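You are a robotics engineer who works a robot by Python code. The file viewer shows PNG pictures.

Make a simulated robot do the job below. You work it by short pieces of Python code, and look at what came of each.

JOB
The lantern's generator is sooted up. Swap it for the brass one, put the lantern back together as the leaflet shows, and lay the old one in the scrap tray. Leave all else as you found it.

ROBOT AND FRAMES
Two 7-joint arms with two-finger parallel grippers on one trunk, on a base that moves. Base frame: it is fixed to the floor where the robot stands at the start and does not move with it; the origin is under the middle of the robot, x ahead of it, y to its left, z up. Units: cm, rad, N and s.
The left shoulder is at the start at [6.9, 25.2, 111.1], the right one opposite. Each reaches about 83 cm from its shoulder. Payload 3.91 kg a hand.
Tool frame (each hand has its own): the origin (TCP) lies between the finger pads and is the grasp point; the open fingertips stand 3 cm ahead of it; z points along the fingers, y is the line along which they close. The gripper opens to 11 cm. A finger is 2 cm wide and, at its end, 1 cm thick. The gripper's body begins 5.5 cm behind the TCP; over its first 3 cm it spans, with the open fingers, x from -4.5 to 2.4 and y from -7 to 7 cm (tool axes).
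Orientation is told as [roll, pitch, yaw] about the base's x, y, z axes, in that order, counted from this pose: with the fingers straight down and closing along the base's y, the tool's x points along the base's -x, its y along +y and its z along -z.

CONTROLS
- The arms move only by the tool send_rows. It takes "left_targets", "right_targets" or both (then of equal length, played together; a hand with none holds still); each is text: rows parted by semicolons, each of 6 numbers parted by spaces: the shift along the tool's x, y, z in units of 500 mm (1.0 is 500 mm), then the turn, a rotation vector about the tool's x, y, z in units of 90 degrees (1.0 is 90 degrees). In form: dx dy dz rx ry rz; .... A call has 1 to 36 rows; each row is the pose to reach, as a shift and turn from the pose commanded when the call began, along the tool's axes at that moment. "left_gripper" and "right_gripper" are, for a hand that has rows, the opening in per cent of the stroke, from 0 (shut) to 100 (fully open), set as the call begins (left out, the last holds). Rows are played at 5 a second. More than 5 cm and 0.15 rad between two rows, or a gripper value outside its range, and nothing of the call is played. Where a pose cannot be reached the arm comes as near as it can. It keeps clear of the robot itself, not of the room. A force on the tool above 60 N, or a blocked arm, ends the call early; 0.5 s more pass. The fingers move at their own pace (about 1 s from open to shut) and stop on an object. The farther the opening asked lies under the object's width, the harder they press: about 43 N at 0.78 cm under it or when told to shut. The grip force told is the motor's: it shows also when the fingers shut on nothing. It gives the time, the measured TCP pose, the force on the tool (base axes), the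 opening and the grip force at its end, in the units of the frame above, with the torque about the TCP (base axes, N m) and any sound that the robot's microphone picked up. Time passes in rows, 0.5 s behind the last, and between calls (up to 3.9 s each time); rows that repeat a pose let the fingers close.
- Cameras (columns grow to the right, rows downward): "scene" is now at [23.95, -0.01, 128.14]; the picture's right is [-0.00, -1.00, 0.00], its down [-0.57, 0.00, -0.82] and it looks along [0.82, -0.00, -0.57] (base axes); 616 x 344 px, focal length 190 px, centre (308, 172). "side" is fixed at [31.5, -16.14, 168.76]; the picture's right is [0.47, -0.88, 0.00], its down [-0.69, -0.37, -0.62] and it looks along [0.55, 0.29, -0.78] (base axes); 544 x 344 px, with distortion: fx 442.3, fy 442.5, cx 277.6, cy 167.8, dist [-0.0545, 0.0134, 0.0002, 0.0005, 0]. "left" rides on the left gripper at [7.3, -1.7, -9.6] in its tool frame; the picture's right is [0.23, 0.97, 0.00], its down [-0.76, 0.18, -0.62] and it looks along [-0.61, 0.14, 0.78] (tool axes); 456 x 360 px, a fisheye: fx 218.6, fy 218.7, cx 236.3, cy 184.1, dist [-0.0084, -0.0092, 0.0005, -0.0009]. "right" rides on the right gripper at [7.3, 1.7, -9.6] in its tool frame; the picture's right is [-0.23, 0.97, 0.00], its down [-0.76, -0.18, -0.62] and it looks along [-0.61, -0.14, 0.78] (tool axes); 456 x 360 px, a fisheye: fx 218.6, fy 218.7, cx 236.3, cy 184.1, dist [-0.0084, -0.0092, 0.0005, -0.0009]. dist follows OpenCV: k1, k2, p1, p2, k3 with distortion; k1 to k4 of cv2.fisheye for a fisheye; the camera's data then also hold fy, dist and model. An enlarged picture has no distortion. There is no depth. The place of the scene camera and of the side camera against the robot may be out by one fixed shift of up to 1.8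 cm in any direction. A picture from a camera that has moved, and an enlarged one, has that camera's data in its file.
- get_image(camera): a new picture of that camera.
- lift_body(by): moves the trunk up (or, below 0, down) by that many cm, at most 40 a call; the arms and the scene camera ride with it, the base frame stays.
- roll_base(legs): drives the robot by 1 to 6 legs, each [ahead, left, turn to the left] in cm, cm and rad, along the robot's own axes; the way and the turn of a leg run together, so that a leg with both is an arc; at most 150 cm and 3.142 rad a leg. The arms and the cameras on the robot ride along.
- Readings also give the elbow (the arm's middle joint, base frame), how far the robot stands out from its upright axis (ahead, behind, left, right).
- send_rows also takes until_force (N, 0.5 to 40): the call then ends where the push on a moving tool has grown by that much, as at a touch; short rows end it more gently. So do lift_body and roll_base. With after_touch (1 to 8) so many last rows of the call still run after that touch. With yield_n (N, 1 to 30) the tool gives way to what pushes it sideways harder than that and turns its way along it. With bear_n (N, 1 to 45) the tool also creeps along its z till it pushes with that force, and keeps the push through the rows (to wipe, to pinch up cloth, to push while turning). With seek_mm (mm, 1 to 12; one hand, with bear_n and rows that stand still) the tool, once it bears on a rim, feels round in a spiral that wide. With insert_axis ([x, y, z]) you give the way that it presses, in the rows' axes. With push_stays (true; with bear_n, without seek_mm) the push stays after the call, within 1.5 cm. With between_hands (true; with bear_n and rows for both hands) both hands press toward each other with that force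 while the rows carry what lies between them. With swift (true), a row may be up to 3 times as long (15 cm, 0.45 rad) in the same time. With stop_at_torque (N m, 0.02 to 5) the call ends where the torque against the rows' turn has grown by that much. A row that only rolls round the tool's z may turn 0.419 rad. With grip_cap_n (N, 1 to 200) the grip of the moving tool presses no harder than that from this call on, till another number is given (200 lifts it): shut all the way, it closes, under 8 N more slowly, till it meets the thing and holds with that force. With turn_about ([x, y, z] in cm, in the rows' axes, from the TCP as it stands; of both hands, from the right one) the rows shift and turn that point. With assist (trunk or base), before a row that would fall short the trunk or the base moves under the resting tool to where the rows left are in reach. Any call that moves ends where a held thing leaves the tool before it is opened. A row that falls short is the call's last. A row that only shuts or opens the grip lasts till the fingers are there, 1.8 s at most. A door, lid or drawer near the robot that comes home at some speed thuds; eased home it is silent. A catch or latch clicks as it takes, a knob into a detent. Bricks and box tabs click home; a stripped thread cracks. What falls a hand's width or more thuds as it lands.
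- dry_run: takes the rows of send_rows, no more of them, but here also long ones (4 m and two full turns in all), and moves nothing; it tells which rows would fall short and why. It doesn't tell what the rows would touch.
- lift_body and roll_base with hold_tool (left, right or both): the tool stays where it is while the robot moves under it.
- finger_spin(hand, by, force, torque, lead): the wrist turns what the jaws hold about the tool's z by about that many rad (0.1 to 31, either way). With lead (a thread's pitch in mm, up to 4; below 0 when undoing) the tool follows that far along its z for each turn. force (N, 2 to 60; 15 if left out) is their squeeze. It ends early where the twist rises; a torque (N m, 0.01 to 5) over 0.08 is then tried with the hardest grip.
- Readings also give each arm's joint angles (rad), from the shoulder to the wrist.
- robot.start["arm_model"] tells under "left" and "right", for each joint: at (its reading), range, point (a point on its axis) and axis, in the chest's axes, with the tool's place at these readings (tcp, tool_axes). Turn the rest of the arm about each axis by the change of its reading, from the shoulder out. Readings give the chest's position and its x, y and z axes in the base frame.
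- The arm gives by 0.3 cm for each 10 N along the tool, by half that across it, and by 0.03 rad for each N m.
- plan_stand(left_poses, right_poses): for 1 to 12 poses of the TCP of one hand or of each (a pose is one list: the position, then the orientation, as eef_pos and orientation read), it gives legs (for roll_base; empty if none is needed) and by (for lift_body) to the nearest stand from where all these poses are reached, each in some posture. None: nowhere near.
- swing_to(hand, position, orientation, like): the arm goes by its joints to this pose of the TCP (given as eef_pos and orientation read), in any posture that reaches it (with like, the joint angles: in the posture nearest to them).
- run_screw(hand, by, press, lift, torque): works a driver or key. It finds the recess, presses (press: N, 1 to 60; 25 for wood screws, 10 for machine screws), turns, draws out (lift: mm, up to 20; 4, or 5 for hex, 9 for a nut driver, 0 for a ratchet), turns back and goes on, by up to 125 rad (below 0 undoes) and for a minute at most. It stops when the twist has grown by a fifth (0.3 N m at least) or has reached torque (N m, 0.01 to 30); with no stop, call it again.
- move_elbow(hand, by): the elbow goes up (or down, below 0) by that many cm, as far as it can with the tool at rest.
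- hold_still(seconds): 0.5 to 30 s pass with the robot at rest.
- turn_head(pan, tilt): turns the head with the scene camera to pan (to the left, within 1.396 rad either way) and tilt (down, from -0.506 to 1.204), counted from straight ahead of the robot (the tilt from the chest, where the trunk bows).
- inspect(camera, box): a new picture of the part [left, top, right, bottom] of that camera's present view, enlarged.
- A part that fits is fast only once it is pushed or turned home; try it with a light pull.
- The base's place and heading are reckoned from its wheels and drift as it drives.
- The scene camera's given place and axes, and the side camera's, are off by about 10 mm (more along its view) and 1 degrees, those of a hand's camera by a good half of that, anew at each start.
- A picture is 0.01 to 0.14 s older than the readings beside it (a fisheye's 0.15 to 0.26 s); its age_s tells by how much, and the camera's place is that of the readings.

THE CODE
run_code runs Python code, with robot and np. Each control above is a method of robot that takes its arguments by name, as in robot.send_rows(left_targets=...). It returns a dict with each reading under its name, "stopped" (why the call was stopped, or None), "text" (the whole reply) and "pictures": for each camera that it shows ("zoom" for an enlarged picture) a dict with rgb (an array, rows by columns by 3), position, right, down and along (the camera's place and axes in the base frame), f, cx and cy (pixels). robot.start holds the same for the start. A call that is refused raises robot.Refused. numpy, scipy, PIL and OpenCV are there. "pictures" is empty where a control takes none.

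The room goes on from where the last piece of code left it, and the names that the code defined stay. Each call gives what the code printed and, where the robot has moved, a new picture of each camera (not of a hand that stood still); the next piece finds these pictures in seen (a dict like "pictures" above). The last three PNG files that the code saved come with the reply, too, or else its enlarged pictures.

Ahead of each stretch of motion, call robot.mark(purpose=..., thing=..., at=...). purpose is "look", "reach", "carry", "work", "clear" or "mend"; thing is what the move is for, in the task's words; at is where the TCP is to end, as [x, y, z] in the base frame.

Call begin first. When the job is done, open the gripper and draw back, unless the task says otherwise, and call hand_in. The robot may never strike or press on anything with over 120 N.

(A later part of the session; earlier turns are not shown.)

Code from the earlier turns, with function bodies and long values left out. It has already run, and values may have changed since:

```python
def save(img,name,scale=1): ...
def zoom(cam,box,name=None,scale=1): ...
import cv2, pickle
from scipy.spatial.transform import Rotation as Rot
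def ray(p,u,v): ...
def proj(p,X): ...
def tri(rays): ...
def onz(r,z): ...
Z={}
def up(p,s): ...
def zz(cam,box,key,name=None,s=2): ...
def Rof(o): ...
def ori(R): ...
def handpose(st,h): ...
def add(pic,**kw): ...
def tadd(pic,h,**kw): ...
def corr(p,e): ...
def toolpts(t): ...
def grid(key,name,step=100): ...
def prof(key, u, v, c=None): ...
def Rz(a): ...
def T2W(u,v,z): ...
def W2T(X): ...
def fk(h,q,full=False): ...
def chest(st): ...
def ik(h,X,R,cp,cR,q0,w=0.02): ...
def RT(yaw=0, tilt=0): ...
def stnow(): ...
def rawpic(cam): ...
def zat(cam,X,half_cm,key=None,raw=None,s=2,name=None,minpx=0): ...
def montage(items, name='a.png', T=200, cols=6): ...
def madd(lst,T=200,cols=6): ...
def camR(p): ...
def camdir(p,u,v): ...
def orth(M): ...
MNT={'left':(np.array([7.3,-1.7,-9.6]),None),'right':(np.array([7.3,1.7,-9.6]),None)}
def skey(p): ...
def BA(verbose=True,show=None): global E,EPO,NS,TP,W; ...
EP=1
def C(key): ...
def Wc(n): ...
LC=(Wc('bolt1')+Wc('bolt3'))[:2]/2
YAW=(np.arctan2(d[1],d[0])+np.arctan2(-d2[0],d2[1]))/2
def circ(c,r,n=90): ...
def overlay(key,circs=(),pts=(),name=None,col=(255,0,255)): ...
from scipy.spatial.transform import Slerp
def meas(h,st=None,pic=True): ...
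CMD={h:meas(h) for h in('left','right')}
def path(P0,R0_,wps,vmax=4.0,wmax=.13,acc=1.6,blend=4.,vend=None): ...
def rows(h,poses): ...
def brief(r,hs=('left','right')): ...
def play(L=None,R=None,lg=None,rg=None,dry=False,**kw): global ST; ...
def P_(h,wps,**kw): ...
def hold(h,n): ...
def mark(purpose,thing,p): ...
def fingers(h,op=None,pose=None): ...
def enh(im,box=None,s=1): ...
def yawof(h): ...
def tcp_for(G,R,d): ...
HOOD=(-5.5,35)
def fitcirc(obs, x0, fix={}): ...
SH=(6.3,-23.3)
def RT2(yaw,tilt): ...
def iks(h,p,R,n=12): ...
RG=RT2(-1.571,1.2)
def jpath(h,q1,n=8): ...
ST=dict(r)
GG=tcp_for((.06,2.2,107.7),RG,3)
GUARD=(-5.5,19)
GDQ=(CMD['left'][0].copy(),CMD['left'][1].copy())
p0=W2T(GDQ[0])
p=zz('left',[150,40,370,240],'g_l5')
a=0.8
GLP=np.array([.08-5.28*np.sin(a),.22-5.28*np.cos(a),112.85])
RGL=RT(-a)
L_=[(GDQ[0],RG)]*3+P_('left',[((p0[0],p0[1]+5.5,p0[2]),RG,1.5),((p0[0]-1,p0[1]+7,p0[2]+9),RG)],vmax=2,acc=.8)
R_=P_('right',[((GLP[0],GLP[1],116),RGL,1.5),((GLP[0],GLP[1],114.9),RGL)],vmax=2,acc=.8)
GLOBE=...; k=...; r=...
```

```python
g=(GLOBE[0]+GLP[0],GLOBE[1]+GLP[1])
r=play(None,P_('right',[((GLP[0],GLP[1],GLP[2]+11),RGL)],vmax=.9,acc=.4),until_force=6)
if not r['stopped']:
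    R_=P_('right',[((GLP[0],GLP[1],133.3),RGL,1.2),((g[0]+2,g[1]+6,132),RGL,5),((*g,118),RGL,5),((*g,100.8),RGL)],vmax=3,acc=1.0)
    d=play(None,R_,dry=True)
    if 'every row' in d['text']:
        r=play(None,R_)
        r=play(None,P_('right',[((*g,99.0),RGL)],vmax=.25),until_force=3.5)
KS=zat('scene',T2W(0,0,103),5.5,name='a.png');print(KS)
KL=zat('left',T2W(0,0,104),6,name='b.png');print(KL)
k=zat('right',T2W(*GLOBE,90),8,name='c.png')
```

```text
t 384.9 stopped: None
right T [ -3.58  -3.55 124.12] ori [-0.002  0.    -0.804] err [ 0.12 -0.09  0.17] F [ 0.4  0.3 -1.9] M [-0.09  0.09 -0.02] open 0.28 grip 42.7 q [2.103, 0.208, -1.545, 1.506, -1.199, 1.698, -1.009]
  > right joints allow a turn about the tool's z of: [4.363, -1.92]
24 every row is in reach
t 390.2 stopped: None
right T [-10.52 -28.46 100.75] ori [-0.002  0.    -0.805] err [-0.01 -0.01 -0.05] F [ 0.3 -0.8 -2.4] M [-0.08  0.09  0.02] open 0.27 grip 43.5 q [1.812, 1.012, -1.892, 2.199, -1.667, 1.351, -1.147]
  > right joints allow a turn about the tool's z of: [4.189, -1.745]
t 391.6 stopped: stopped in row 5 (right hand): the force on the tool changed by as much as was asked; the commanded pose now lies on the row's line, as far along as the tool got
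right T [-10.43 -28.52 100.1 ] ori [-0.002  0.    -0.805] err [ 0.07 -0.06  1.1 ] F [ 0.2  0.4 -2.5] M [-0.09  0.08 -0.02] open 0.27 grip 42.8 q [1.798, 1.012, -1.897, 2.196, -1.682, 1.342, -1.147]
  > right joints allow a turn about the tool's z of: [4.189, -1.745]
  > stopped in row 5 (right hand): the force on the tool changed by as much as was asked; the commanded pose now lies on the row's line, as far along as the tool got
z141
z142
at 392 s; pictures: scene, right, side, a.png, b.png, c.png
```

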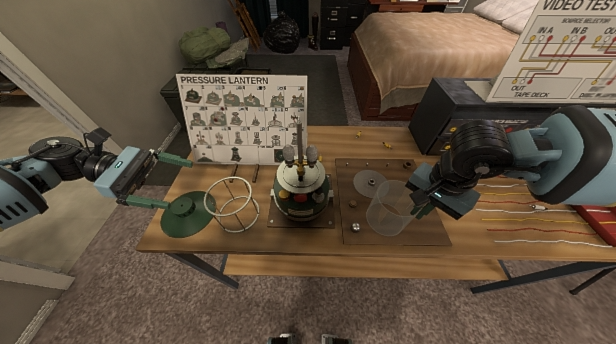

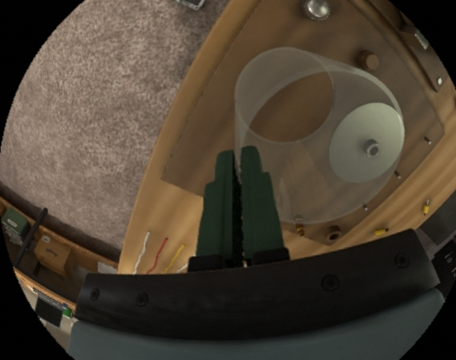

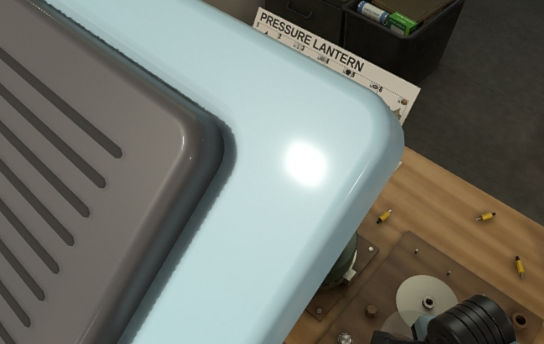

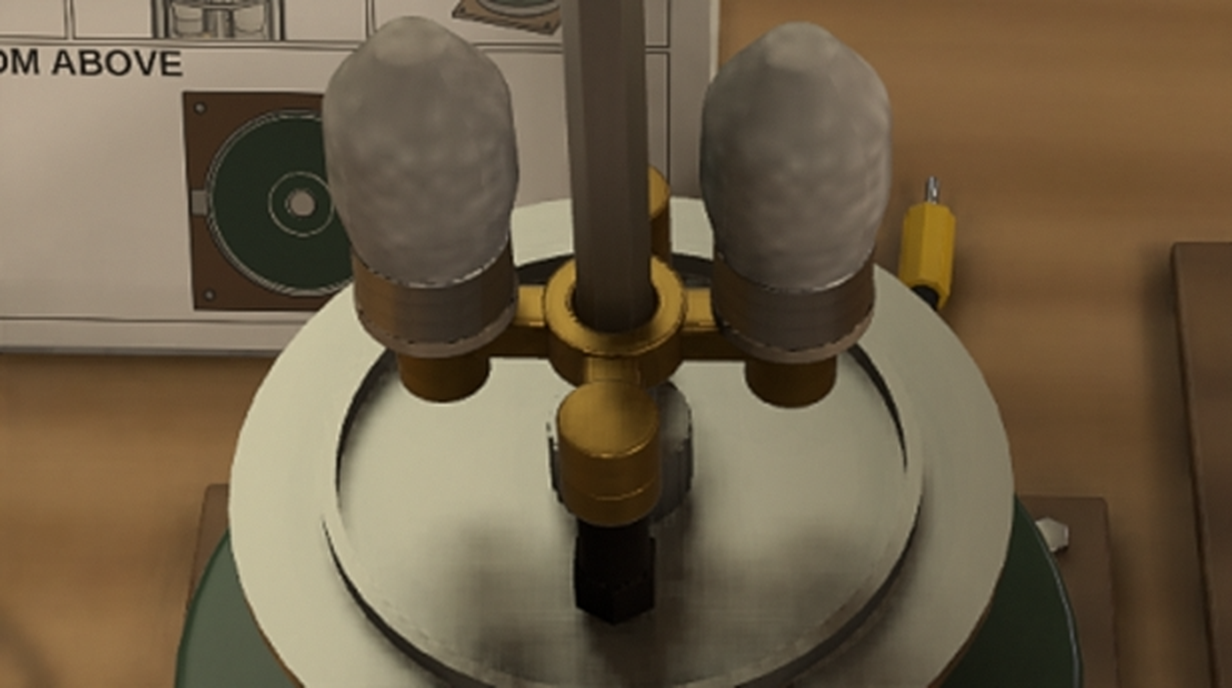

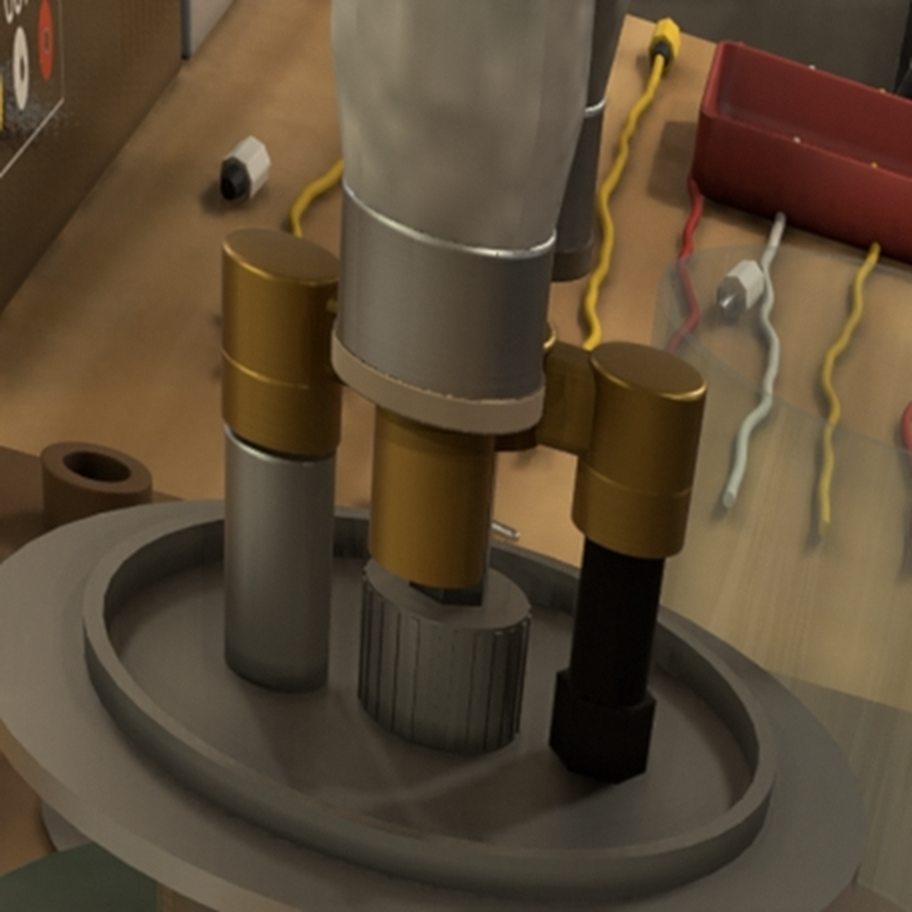

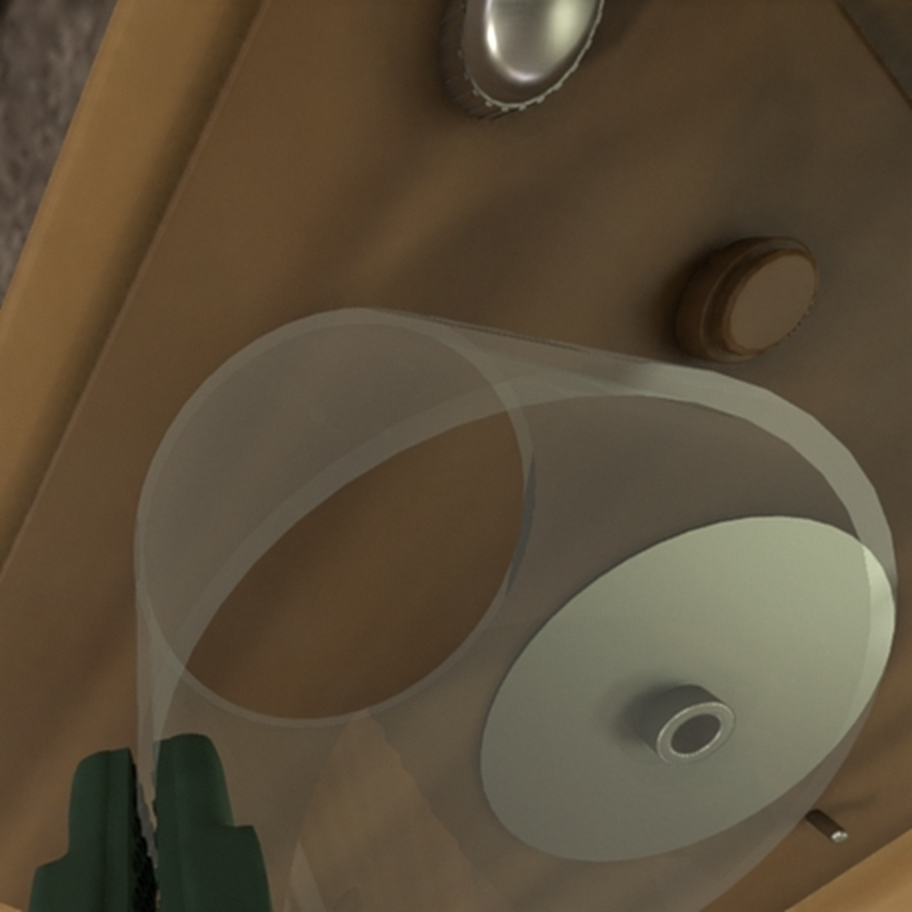

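```python
def T3(*ob): 
    X,e=tri([ray(C(k),u,v) for k,u,v in ob]);return W2T(X).round(2),e
print('front socket top',T3(('z141',609,419),('z142',648,373)),T3(('z141',609,419),('z142',648,373),('z134',400,258)))
print('front socket top circ',fitcirc([('z141',[(559,420),(659,420),(609,381),(609,458)]),('z142',[(591,361),(706,386),(648,343),(650,401)])],(-2.5,0,104,.8)))
print('front socket bot',fitcirc([('z141',[(612,527),(570,508),(652,510)]),('z142',[(576,522),(630,555),(665,556),(600,545)])],(-2.5,0,102.2,.8)))
print('back socket top',fitcirc([('z142',[(222,245),(270,231),(280,284),(235,267)]),('z141',[(669,195),(650,168),(650,222)])],(2.5,0,104,.8),{3:.8}))
print('hub',fitcirc([('z141',[(544,305),(686,305),(615,359)]),('z134',[(358,372),(459,372),(408,321)])],(0,0,104,1.13)))
print('plate',fitcirc([('z141',[(230,515),(1014,520),(690,198),(540,204),(300,660+20)]),('z142',[(165,501),(865,800),(0,690),(740,630),(200,862)])],(0,0,99.5,6.6)))
print('ring',fitcirc([('z141',[(321,490),(923,495),(540,252)]),('z142',[(84,630),(777,750),(380,510),(560,872)])],(0,0,100,5)))
for n,u,v in [('gen bottom',598,760),('hex top',603,690),('sock bot',628,537),('sock top',648,373)]:
    print(n,prof('z142',u,v,T2W(-2.5,0,0)[:2]))
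print('genw',prof('z142',578,620,T2W(-2.5,0,0)[:2]),prof('z142',657,625,T2W(-2.5,0,0)[:2]))
gw=Wc('gen');print(W2T(gw))
for n,u,v in [('top',412,578),('topL',356,560),('topR',468,600),('shL',409,492),('shR',543,540),('bodyL',470,430),('bodyR',590,495),('hex',600,395),('bot',660,338)]: print(n,prof('z127',u,v,gw[:2]))
```

```text
front socket top (array([ -2.32,  -0.02, 104.03]), [0.07, 0.07]) (array([ -2.37,   0.07, 104.06]), [0.1, 0.1, 0.11])
front socket top circ (array([ -2.345,  -0.029, 104.058,   0.795]), array([-1.2, -2.6, -6.1,  3.1,  3.1, -3.3,  9.2,  2.7]))
front socket bot (array([ -2.359,  -0.033, 102.465,   0.859]), array([ 2.7, -0.5, -1. , -0.6,  0.8, -3.5,  2.5]))
back socket top (array([  2.459,   0.015, 104.065,   0.8  ]), array([ 4.4,  6.1, -0.5,  3.4,  1. , -7.9,  6.1]))
hub (array([ -0.01 ,   0.05 , 104.022,   1.137]), array([-5.2,  2.3,  2.5, -5.2,  6.3,  0.2]))
plate (array([-0.041, -0.025, 99.813,  6.551]), array([ 0.3,  0.3, -3.3, -4.2,  1.9,  1.7, -8.2,  0.2, 12. ,  4.6]))
ring (array([  0.074,  -0.045, 100.157,   5.069]), array([-1. , -2.9, -8. ,  2.7, -1.6, 10.1,  5.2]))
gen bottom (0.21, 99.74)
hex top (0.27, 100.6)
sock bot (0.2, 102.38)
sock top (0.23, 104.08)
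genw (0.75, 101.33) (-0.37, 101.51)
[  6.019 -38.442  90.021]
top (0.12, 90.22)
topL (-0.29, 90.28)
topR (0.58, 90.2)
shL (-0.41, 89.52)
shR (0.68, 89.39)
bodyL (-0.45, 88.72)
bodyR (0.7, 88.77)
hex (0.11, 87.74)
bot (0.11, 86.81)
at 392 s; pictures: none, as the robot has not moved
```

```python
cp,cR=chest(ST)
for yw in(0,.3):
  for tl in(.6,.75):
    R=RT(yw,tl);q=np.array([1.8,.3,-1.9,2,-2.2,1.3,-1.4])
    for tip in((-2.05,0,101.3),(-5,-14,108),(6.3,-33,88.2),(6.3,-38.4,88.2)):
        q2,e,m=ik('right',T2W(*tcp_for(tip,R,3)),R,cp,cR,q);print(yw,tl,tip,q2.round(2),round(e,2))
RM=RT(0,1.2);q=np.array([2.05,0.05,-2.23,2.23,-2.58,1.64,-0.72])
for tip in((-4.5,0,103.5),(-1.85,0,102.95),(-1.85,0,111),(-1.85,0,119.5),(-2,18,119.5)):
    q2,e,m=ik('left',T2W(*tcp_for(tip,RM,3)),RM,cp,cR,q);print(tip,q2.round(2),round(e,2))
L_=P_('left',[((-10,24,113),RT(-.3,.7)@Rz(.9),6),(tcp_for((-7,6,108),RM,3),RT(-.1,1.1),4),(tcp_for((-4.3,0,103.6),RM,3),RM)],vmax=3.5,wmax=.13)
play(L_,None,dry=True)
MPRE=tcp_for((-4.3,0,103.6),RM,3);qm,e,m=ik('left',T2W(*MPRE),RM,cp,cR,q);jpath('left',qm)
```

```text
0 0.6 (-2.05, 0, 101.3) [ 1.87  0.1  -1.92  1.91 -2.12  1.39 -1.2 ] 0.0
0 0.6 (-5, -14, 108) [ 2.01  0.57 -1.85  2.34 -2.07  1.44 -1.3 ] 0.0
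0 0.6 (6.3, -33, 88.2) [ 1.23  0.99 -1.56  1.85 -2.52  0.97 -1.96] 0.0
0 0.6 (6.3, -38.4, 88.2) [ 1.19  1.09 -1.51  1.81 -2.45  0.87 -2.09] 0.0
0 0.75 (-2.05, 0, 101.3) [ 1.89  0.05 -1.99  1.97 -2.27  1.45 -1.05] 0.0
0 0.75 (-5, -14, 108) [ 2.02  0.54 -1.93  2.41 -2.26  1.5  -1.16] 0.0
0 0.75 (6.3, -33, 88.2) [ 1.01  1.01 -1.36  1.9  -2.78  0.96 -1.9 ] 0.0
0 0.75 (6.3, -38.4, 88.2) [ 0.88  1.1  -1.21  1.87 -2.71  0.84 -2.03] 0.0
0.3 0.6 (-2.05, 0, 101.3) [ 1.8   0.23 -1.86  1.99 -2.23  1.28 -1.51] 0.0
0.3 0.6 (-5, -14, 108) [ 1.87  0.73 -1.72  2.37 -2.12  1.34 -1.7 ] 0.0
0.3 0.6 (6.3, -33, 88.2) [ 1.29  1.05 -1.63  1.81 -2.33  0.73 -2.36] 0.0
0.3 0.6 (6.3, -38.4, 88.2) [ 1.33  1.14 -1.68  1.75 -2.19  0.62 -2.52] 0.0
0.3 0.75 (-2.05, 0, 101.3) [ 1.79  0.23 -1.91  2.07 -2.44  1.32 -1.37] 0.0
0.3 0.75 (-5, -14, 108) [ 1.79  0.76 -1.73  2.46 -2.36  1.38 -1.62] 0.0
0.3 0.75 (6.3, -33, 88.2) [ 1.01  1.08 -1.36  1.85 -2.56  0.66 -2.3 ] 0.0
0.3 0.75 (6.3, -38.4, 88.2) [ 1.09  1.18 -1.46  1.79 -2.44  0.52 -2.4 ] 0.0
(-4.5, 0, 103.5) [ 2.02 -0.08 -2.33  2.26 -2.61  1.77 -0.55] 0.0
(-1.85, 0, 102.95) [ 1.98 -0.02 -2.32  2.19 -2.67  1.71 -0.63] 0.0
(-1.85, 0, 111) [ 2.19  0.06 -2.19  2.29 -2.51  1.65 -0.71] 0.0
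(-1.85, 0, 119.5) [ 2.34  0.18 -2.01  2.31 -2.34  1.6  -0.89] 0.0
(-2, 18, 119.5) [ 1.78  0.97 -1.52  2.51 -2.6   1.59 -1.61] 2.72
37 left hand would fall short: row 19, 20, 21, 22, 23, 24, 25, 26, 27, 28, 29, 30, 31, 32, 33, 34, 35, 36 (row 19: joint 4 at its end (1 is at the shoulder); short by 0.6 cm and 0.122 rad; another posture of the arm reaches the last pose; with assist the robot looks for a place from which the rows are in reach)
tcp [ -6.5  31.1 104.1] tip [ -6.5  28.3 103. ] cam [ -4.8  37.3 114.4] elb [-36.1  53.3 118.1]
tcp [-9.4 21.9 99.6] tip [-10.3  19.5  98. ] cam [ -5.4  25.3 110.6] elb [-30.6  50.4 115.3]
tcp [-11.9  15.3  96.6] tip [-13.4  13.7  94.5] cam [ -8.2  14.5 108.2] elb [-24.7  46.3 114.7]
tcp [-12.9  11.1  95. ] tip [-14.2  10.6  92.3] cam [-12.2   6.5 106.2] elb [-19.3  41.4 116.1]
tcp [-12.    8.4  94.9] tip [-12.3   8.8  91.9] cam [-15.9   1.5 104.2] elb [-14.9  35.8 119.3]
tcp [-9.7  6.  96.7] tip [-8.8  6.8 94. ] cam [-18.1  -0.9 102.3] elb [-12.2  29.7 123.8]
tcp [ -7.7   3.1 100.3] tip [-5.5  3.8 98.3] cam [-18.8  -1.8 101.3] elb [-11.4  23.5 128.9]
tcp [ -7.1   0.  104.7] tip [ -4.3   0.  103.6] cam [-18.7  -1.7 101.4] elb [-12.6  17.4 134. ]
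at 392 s; pictures: scene, side
```

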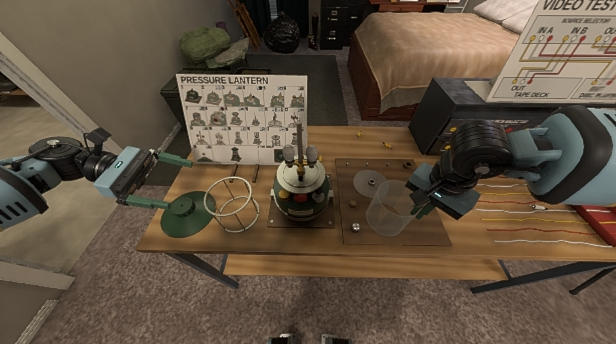

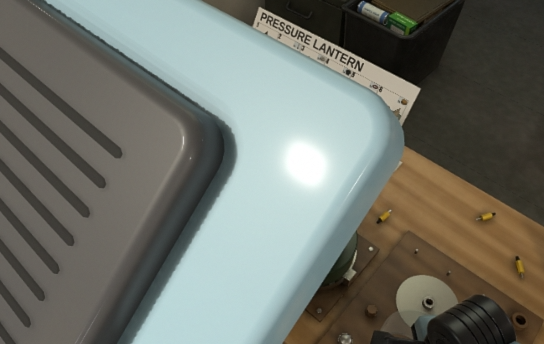

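```python
RM=RT(0,1.1)
def follow(h,poses,q=None,step=2):
    q=np.array(ST[h+'_joint angles']) if q is None else q
    for p,R in poses[::step]+[poses[-1]]:
        q,e,m=ik(h,p,R,cp,cR,q);X,Rr,P,A=fk(h,q,True);print(W2T(p).round(1),'cam',W2T(p+R@MNT[h][0]).round(0),'wr',W2T(cp+cR@P[5]).round(0),'elb',W2T(cp+cR@P[3]).round(0),q.round(2),round(e,2))
    return q
Rmid=Slerp([0,1],Rot.from_matrix([RG,RM]))([.3,.7]).as_matrix();print([ori(Rz(-YAW)@x) for x in Rmid])
MPRE=tcp_for((-4.2,0,103.9),RM,3)
L_=P_('left',[((-6,19,108),Rmid[0],6),((-9,5,108.5),Rmid[1],4),(MPRE,RM)],vmax=3.5,wmax=.14)
play(L_,None,dry=True);q=follow('left',L_)
```

```text
[array([-0.496,  0.529,  0.926]), array([-0.471, -0.441,  0.592])]
21 every row is in reach
[ -6.6  30.4 104.2] cam [ -5.  36. 115.] wr [ -7.  48. 112.] elb [-36.  53. 118.] [ 0.83  1.3  -0.92  1.63 -0.59  1.24 -1.68] 0.0
[ -6.4  26.7 105.4] cam [ -6.  31. 117.] wr [ -7.  43. 116.] elb [-35.  53. 119.] [ 0.93  1.29 -0.96  1.8  -0.8   1.13 -1.61] 0.0
[ -6.2  22.5 106.8] cam [ -8.  25. 119.] wr [ -7.  37. 120.] elb [-33.  53. 120.] [ 1.11  1.26 -1.06  1.96 -1.06  1.06 -1.48] 0.0
[ -6.3  18.5 107.8] cam [-10.  19. 119.] wr [ -9.  30. 123.] elb [-31.  52. 121.] [ 1.29  1.19 -1.18  2.1  -1.35  1.05 -1.31] 0.0
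[ -6.9  14.7 108.2] cam [-13.  13. 119.] wr [-11.  24. 124.] elb [-27.  50. 122.] [ 1.43  1.09 -1.31  2.23 -1.65  1.09 -1.14] 0.0
[ -7.7  11.1 108.3] cam [-15.   8. 117.] wr [-14.  18. 125.] elb [-23.  47. 123.] [ 1.57  0.95 -1.46  2.34 -1.93  1.19 -0.98] 0.0
[ -8.5   7.4 108.4] cam [-18.   4. 115.] wr [-18.  12. 124.] elb [-18.  43. 126.] [ 1.74  0.76 -1.65  2.4  -2.14  1.32 -0.83] 0.0
[ -8.7   4.5 108.1] cam [-19.   1. 113.] wr [-20.   7. 123.] elb [-15.  36. 130.] [ 1.89  0.53 -1.86  2.41 -2.29  1.42 -0.72] 0.0
[ -8.    2.7 107. ] cam [-20.  -1. 109.] wr [-22.   4. 120.] elb [-13.  30. 133.] [ 1.99  0.32 -2.04  2.37 -2.42  1.51 -0.66] 0.0
[ -7.3   1.  105.9] cam [-19.  -1. 105.] wr [-23.   1. 116.] elb [-13.  23. 135.] [ 2.04  0.11 -2.19  2.31 -2.51  1.61 -0.63] 0.0
[ -6.9  -0.  105.3] cam [-19.  -2. 103.] wr [-24.   0. 114.] elb [-12.  20. 135.] [ 2.03  0.   -2.25  2.27 -2.56  1.67 -0.65] 0.0
[ -6.9  -0.  105.3] cam [-19.  -2. 103.] wr [-24.   0. 114.] elb [-12.  20. 135.] [ 2.03  0.   -2.25  2.27 -2.56  1.67 -0.65] 0.0
at 392 s; pictures: scene, side
```

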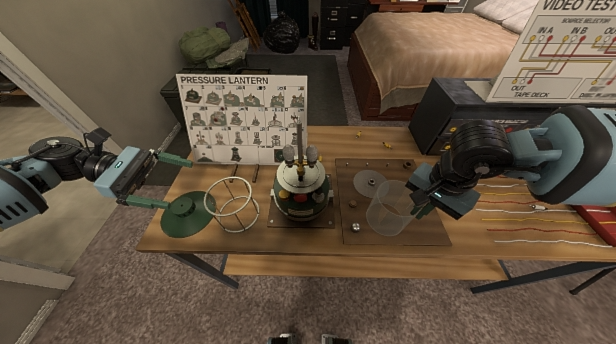

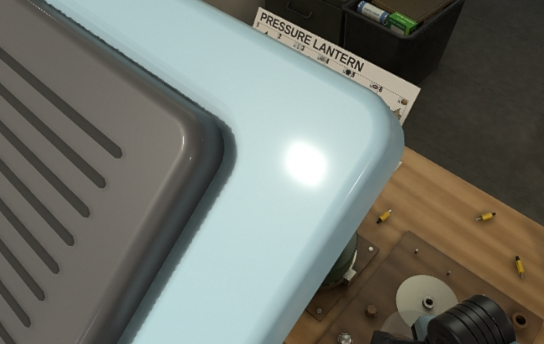

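```python
def boxpts(x0,x1,y0,y1,z0,z1,d=.5):
    g=np.stack(np.meshgrid(*[np.linspace(a,b,max(2,int((b-a)/d)+1)) for a,b in((x0,x1),(y0,y1),(z0,z1))]),-1).reshape(-1,3);return g
def gpts(h,op):
    s=-1 if h=='left' else 1;o=op/2
    F=np.vstack([boxpts(-1,1,o,o+1,.8,3),boxpts(-1,1,-o-1,-o,.8,3),boxpts(-1.1,1.1,o,o+1.6,-5.5,.8),boxpts(-1.1,1.1,-o-1.6,-o,-5.5,.8)])
    B=np.vstack([boxpts(-2.4,2.4,-6.3,6.3,-11.5,-5.5,1),boxpts(-4.6,-2,-2,2,-10.5,-6.5,1),boxpts(-4.3,4.3,-4.3,4.3,-22,-11.5,1.5)])
    Cc=boxpts(6,10.2,s*1.9-2.2,s*1.9+2.2,-13.5,-8.6,1)
    return dict(F=F,B=B,C=Cc)
OB={'rod':(0,0,.6,99,117.6),'mL':(0,2.75,1.5,103.8,110.1),'mR':(0,-2.75,1.5,103.8,110.1),'plate':(0,0,6.6,86,100.2),'tank':(0,0,8.2,86,98.5),'guard':(*GUARD,6.2,86,97.2),'hood':(*HOOD,8,86,90.6),'globe':(*GLOBE,5.5,86,98.8),'shield':(*SH,6,86,88.3),'table':(20,-20,200,0,86.5)}
def clear(h,poses,op,obs=None):
    out={}
    for part,G_ in gpts(h,op).items():
        for p,R in poses:
            X=(p+G_@R.T-np.r_[LC,0])@Rz(YAW)
            for n,(u,v,r,z0,z1) in (obs or OB).items():
                dr=np.maximum(np.hypot(X[:,0]-u,X[:,1]-v)-r,0);dz=np.maximum(np.maximum(X[:,2]-z1,z0-X[:,2]),0);d=np.hypot(dr,dz).min()
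                out[part+'-'+n]=min(out.get(part+'-'+n,99),d)
    print({k:round(float(v),1) for k,v in out.items() if v<3.5})
clear('left',L_[5:],2.6);clear('left',L_[:6],11)
GLQ=(CMD['right'][0]-[0,0,.1],CMD['right'][1].copy());p0=W2T(GLQ[0]);print(p0)
RGN=RT(.15,.62)
R_=[GLQ]*4+path(*GLQ,[(T2W(p0[0],p0[1],106),RGL,1.5),(T2W(-6,-22,110),RT(.15,.45))],vmax=2.5,acc=1)
clear('right',R_[7:],1.9)
mark('reach',"lantern's burner manifold",tcp_for((-1.9,0,102.9),RM,3))
r=play(L_,R_,lg=24,rg=17)
KS=zat('scene',T2W(-2,0,104),5.5);overlay(KS,[(-2.38,0,104.05,.8)],fingers('left'),'a.png');print(KS)
KL=zat('left',T2W(-2.4,0,103),4.5);overlay(KL,[(-2.38,0,104.05,.8),(-2.38,0,102.42,.8)],fingers('left'),'b.png');print(KL)
```

```text
{'F-rod': 3.4, 'F-mL': 2.3, 'F-mR': 2.3, 'F-plate': 2.8}
{}
[-10.433 -28.438 100.064]
{}
t 396.3 stopped: None
left T [ -6.81  -0.14 105.34] ori [-0.002 -1.105 -0.002] err [ 0.07 -0.14  0.08] F [-0.5  0.5 -1.1] M [ 0.01  0.   -0.02] open 2.6 grip 0.0 q [1.792, 0.168, -2.072, 2.269, -2.73, 1.819, -0.923]
right T [ -6.06 -22.14 109.94] ori [ 0.    -0.45   0.158] err [-0.06 -0.14 -0.06] F [ 0.4 -0.1 -0.3] M [-0.    0.02  0.04] open 1.84 grip 0.0 q [1.967, 0.913, -1.813, 2.334, -1.918, 1.309, -1.813]
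  > left joints allow a turn about the tool's z of: [1.92, -4.014]
  > right joints allow a turn about the tool's z of: [4.887, -1.222]
z144
z145
at 396 s; pictures: scene, right, left, side, a.png, b.png
```

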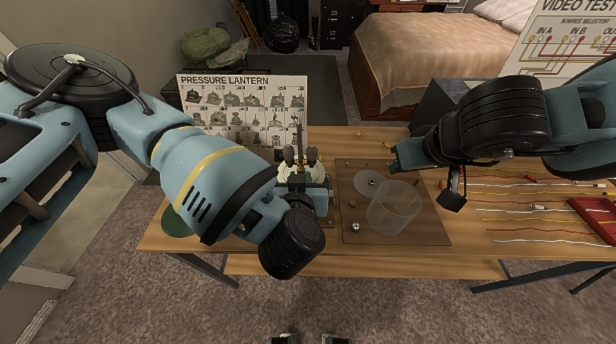

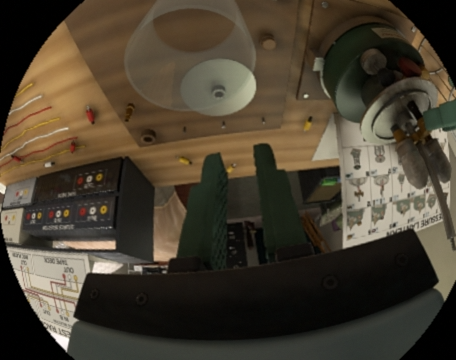

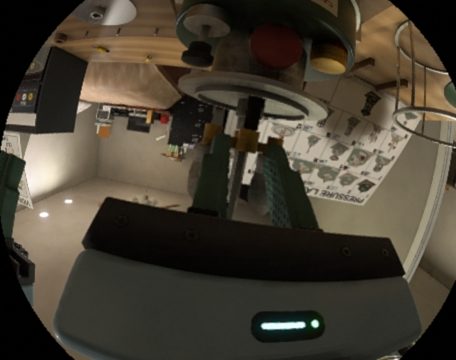

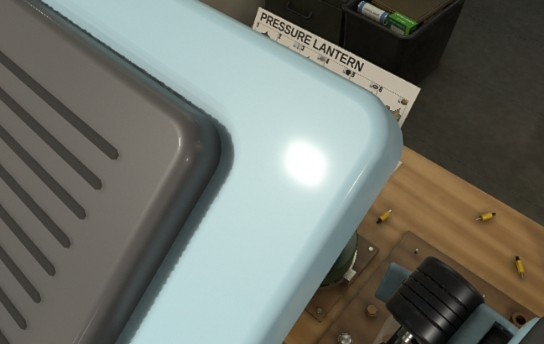

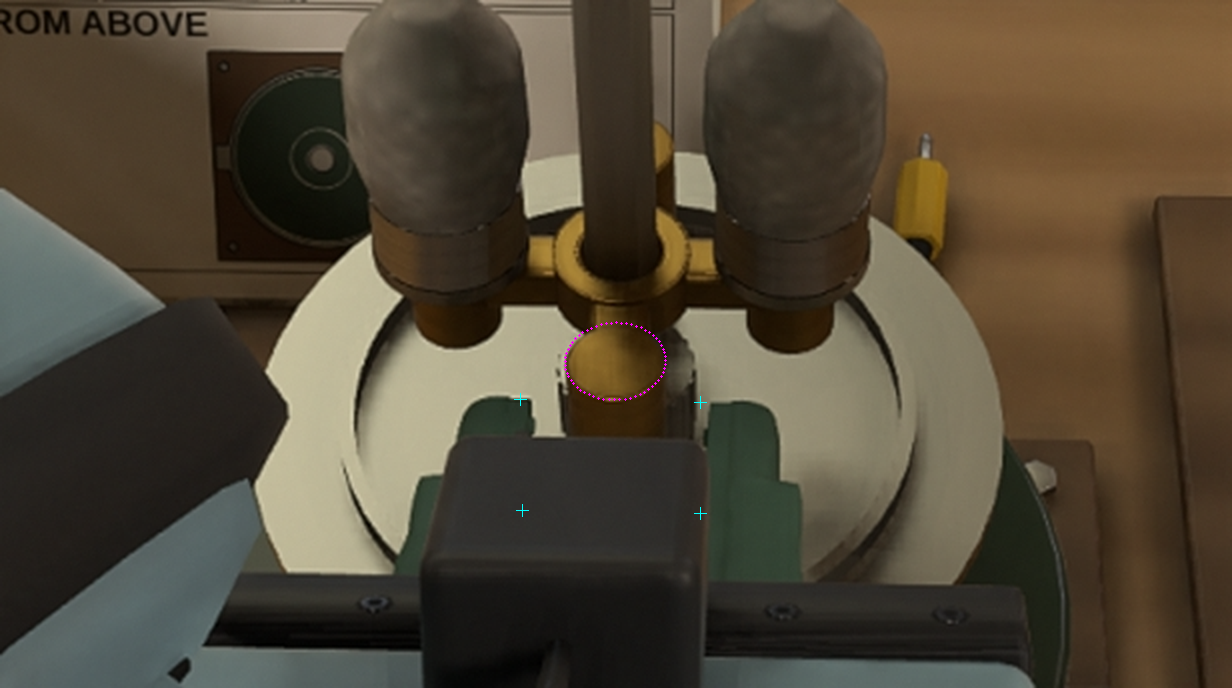

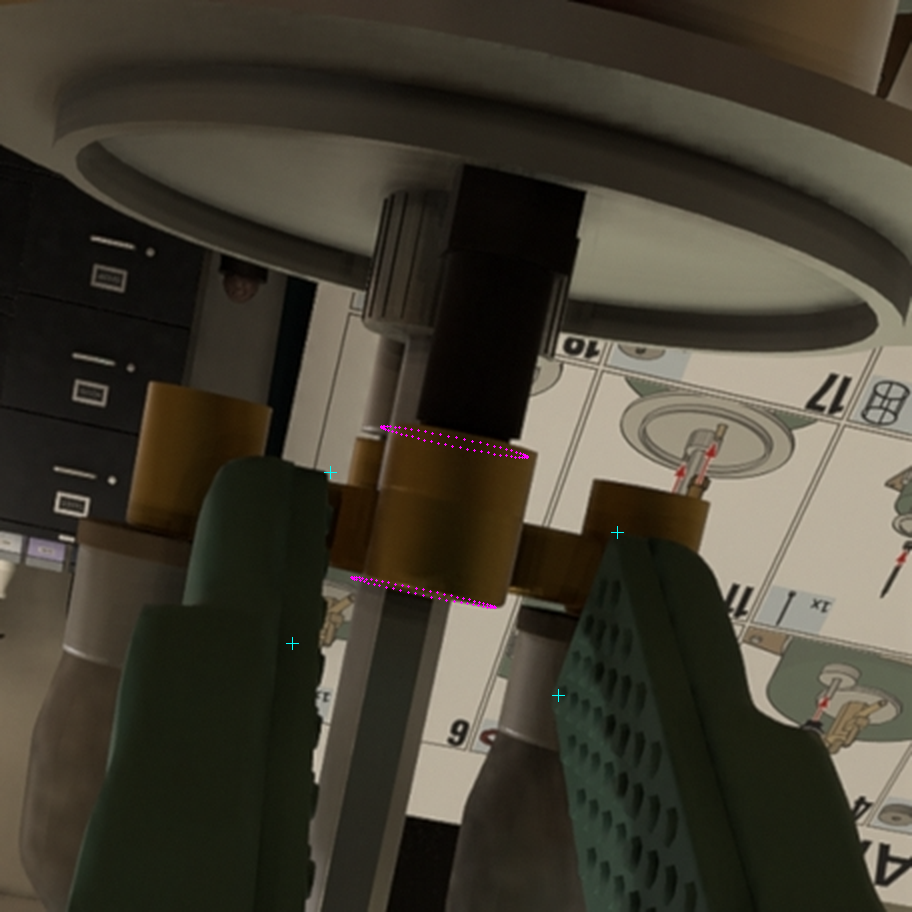

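```python
MG=tcp_for((-1.87,.13,102.92),RM,3)
r=play(P_('left',[(MG,RM)],vmax=.5,acc=.3),None,lg=20,until_force=4)
if not r['stopped']:
    r=play(hold('left',4),None,lg=0,grip_cap_n=42)
MFm=meas('left');print(W2T(MFm[0]),ori(Rz(-YAW)@MFm[1]))
KS=zat('scene',T2W(-1,0,104),5.5);overlay(KS,[(-2.38,0,104.05,.8)],fingers('left'),'a.png');print(KS)
p=zz('left',[185,60,305,200],'m_l0');p['st']=stnow();p['ep']=EP;overlay('m_l0',[],[],'b.png')
KR=zat('right',T2W(0,0,104),6,name='c.png');print(KR)
```

```text
t 398.2 stopped: None
left T [ -4.58   0.09 104.36] ori [-0.002 -1.103 -0.002] err [-0.04 -0.04  0.08] F [0.1 0.1 0.5] M [-0.03 -0.01  0.  ] open 2.22 grip 0.0 q [1.894, 0.127, -2.178, 2.204, -2.686, 1.686, -0.833]
  > left joints allow a turn about the tool's z of: [1.571, -4.014]
t 399.3 stopped: None
left T [ -4.58   0.09 104.36] ori [-0.002 -1.103 -0.002] err [-0.04 -0.04  0.08] F [-0.7  0.3  0.5] M [ 0.   -0.02  0.03] open 1.54 grip 43.0 q [1.894, 0.127, -2.178, 2.204, -2.686, 1.686, -0.833]
  > left joints allow a turn about the tool's z of: [1.571, -4.014]
[ -4.465   0.086 104.344] [-0.002 -1.104 -0.002]
z146
z147
at 399 s; pictures: scene, left, side, a.png, b.png, c.png
```

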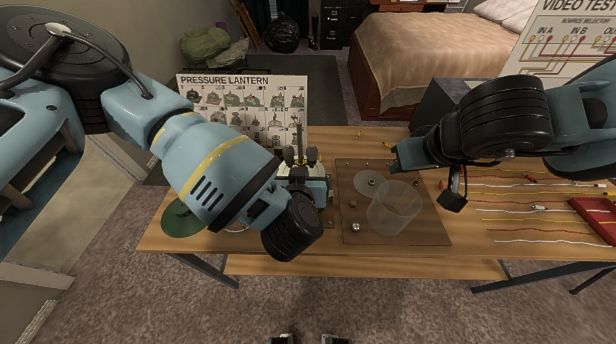

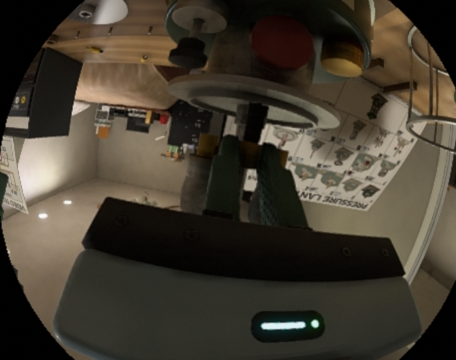

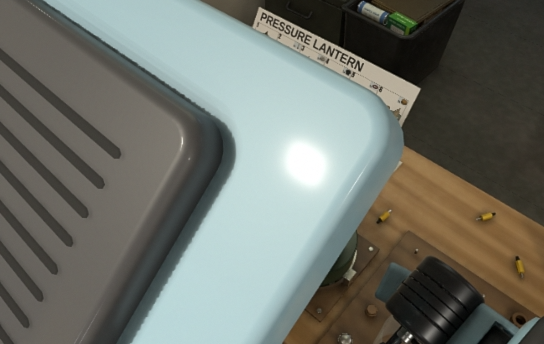

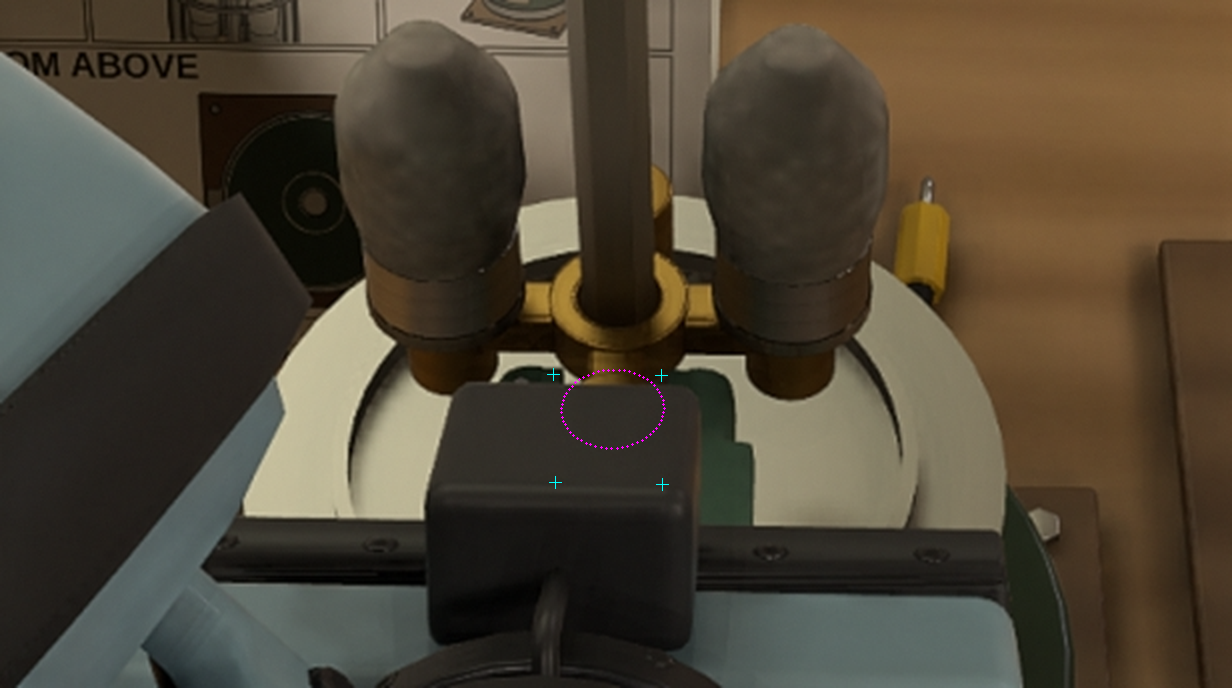

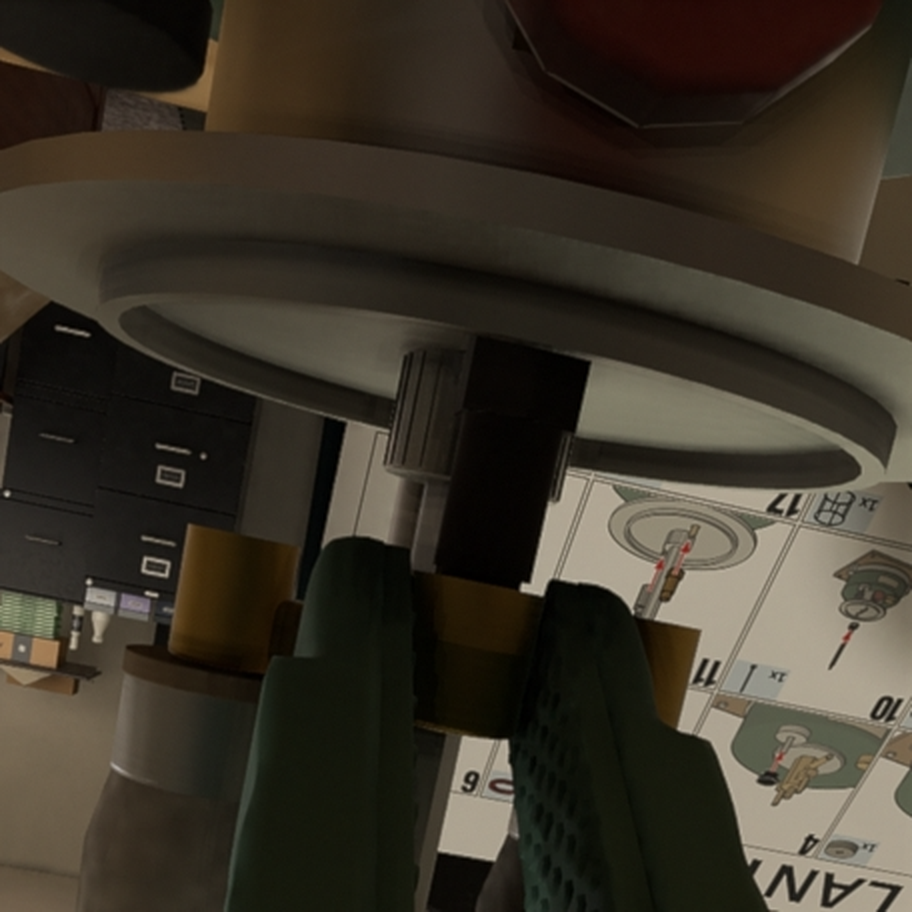

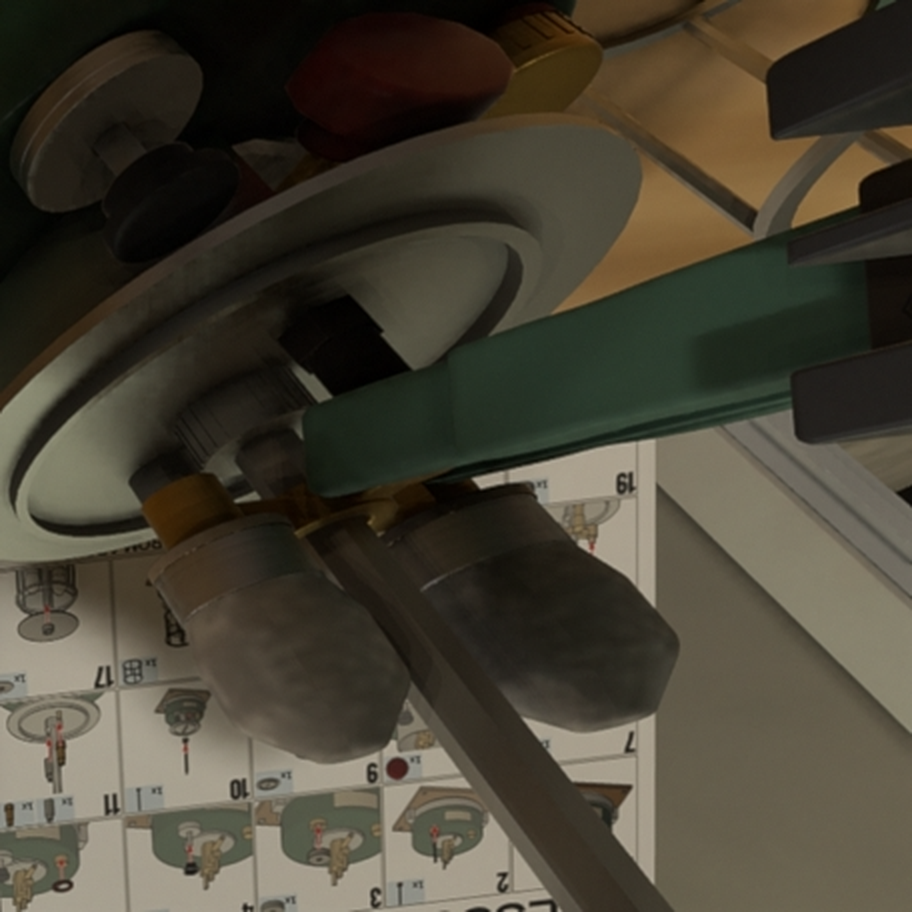

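```python
MGc=(CMD['left'][0].copy(),CMD['left'][1].copy())
mark('carry',"lantern's burner manifold with its mantles (lift it off and hold it aside)",(-1,14,122))
r=play(P_('left',[((MG[0],MG[1],MG[2]+1.4),RM)],vmax=.15,acc=.1),None,until_force=8)
p=zz('left',[185,60,305,200],'m_l1');p['st']=stnow();p['ep']=EP;overlay('m_l1',[],[],'b.png')
KS=zat('scene',T2W(-1,0,104),5.5,name='a.png');KR=zat('right',T2W(0,0,104),6,name='c.png')
```

```text
t 401.9 stopped: None
left T [ -4.44   0.15 105.82] ori [-0.003 -1.101 -0.003] err [0.1  0.02 0.14] F [ 0.1  0.5 -0.5] M [0.02 0.04 0.01] open 1.54 grip 43.3 q [1.923, 0.14, -2.15, 2.224, -2.655, 1.688, -0.848]
  > left joints allow a turn about the tool's z of: [1.571, -4.189]
at 402 s; pictures: scene, left, side, b.png, a.png, c.png
```

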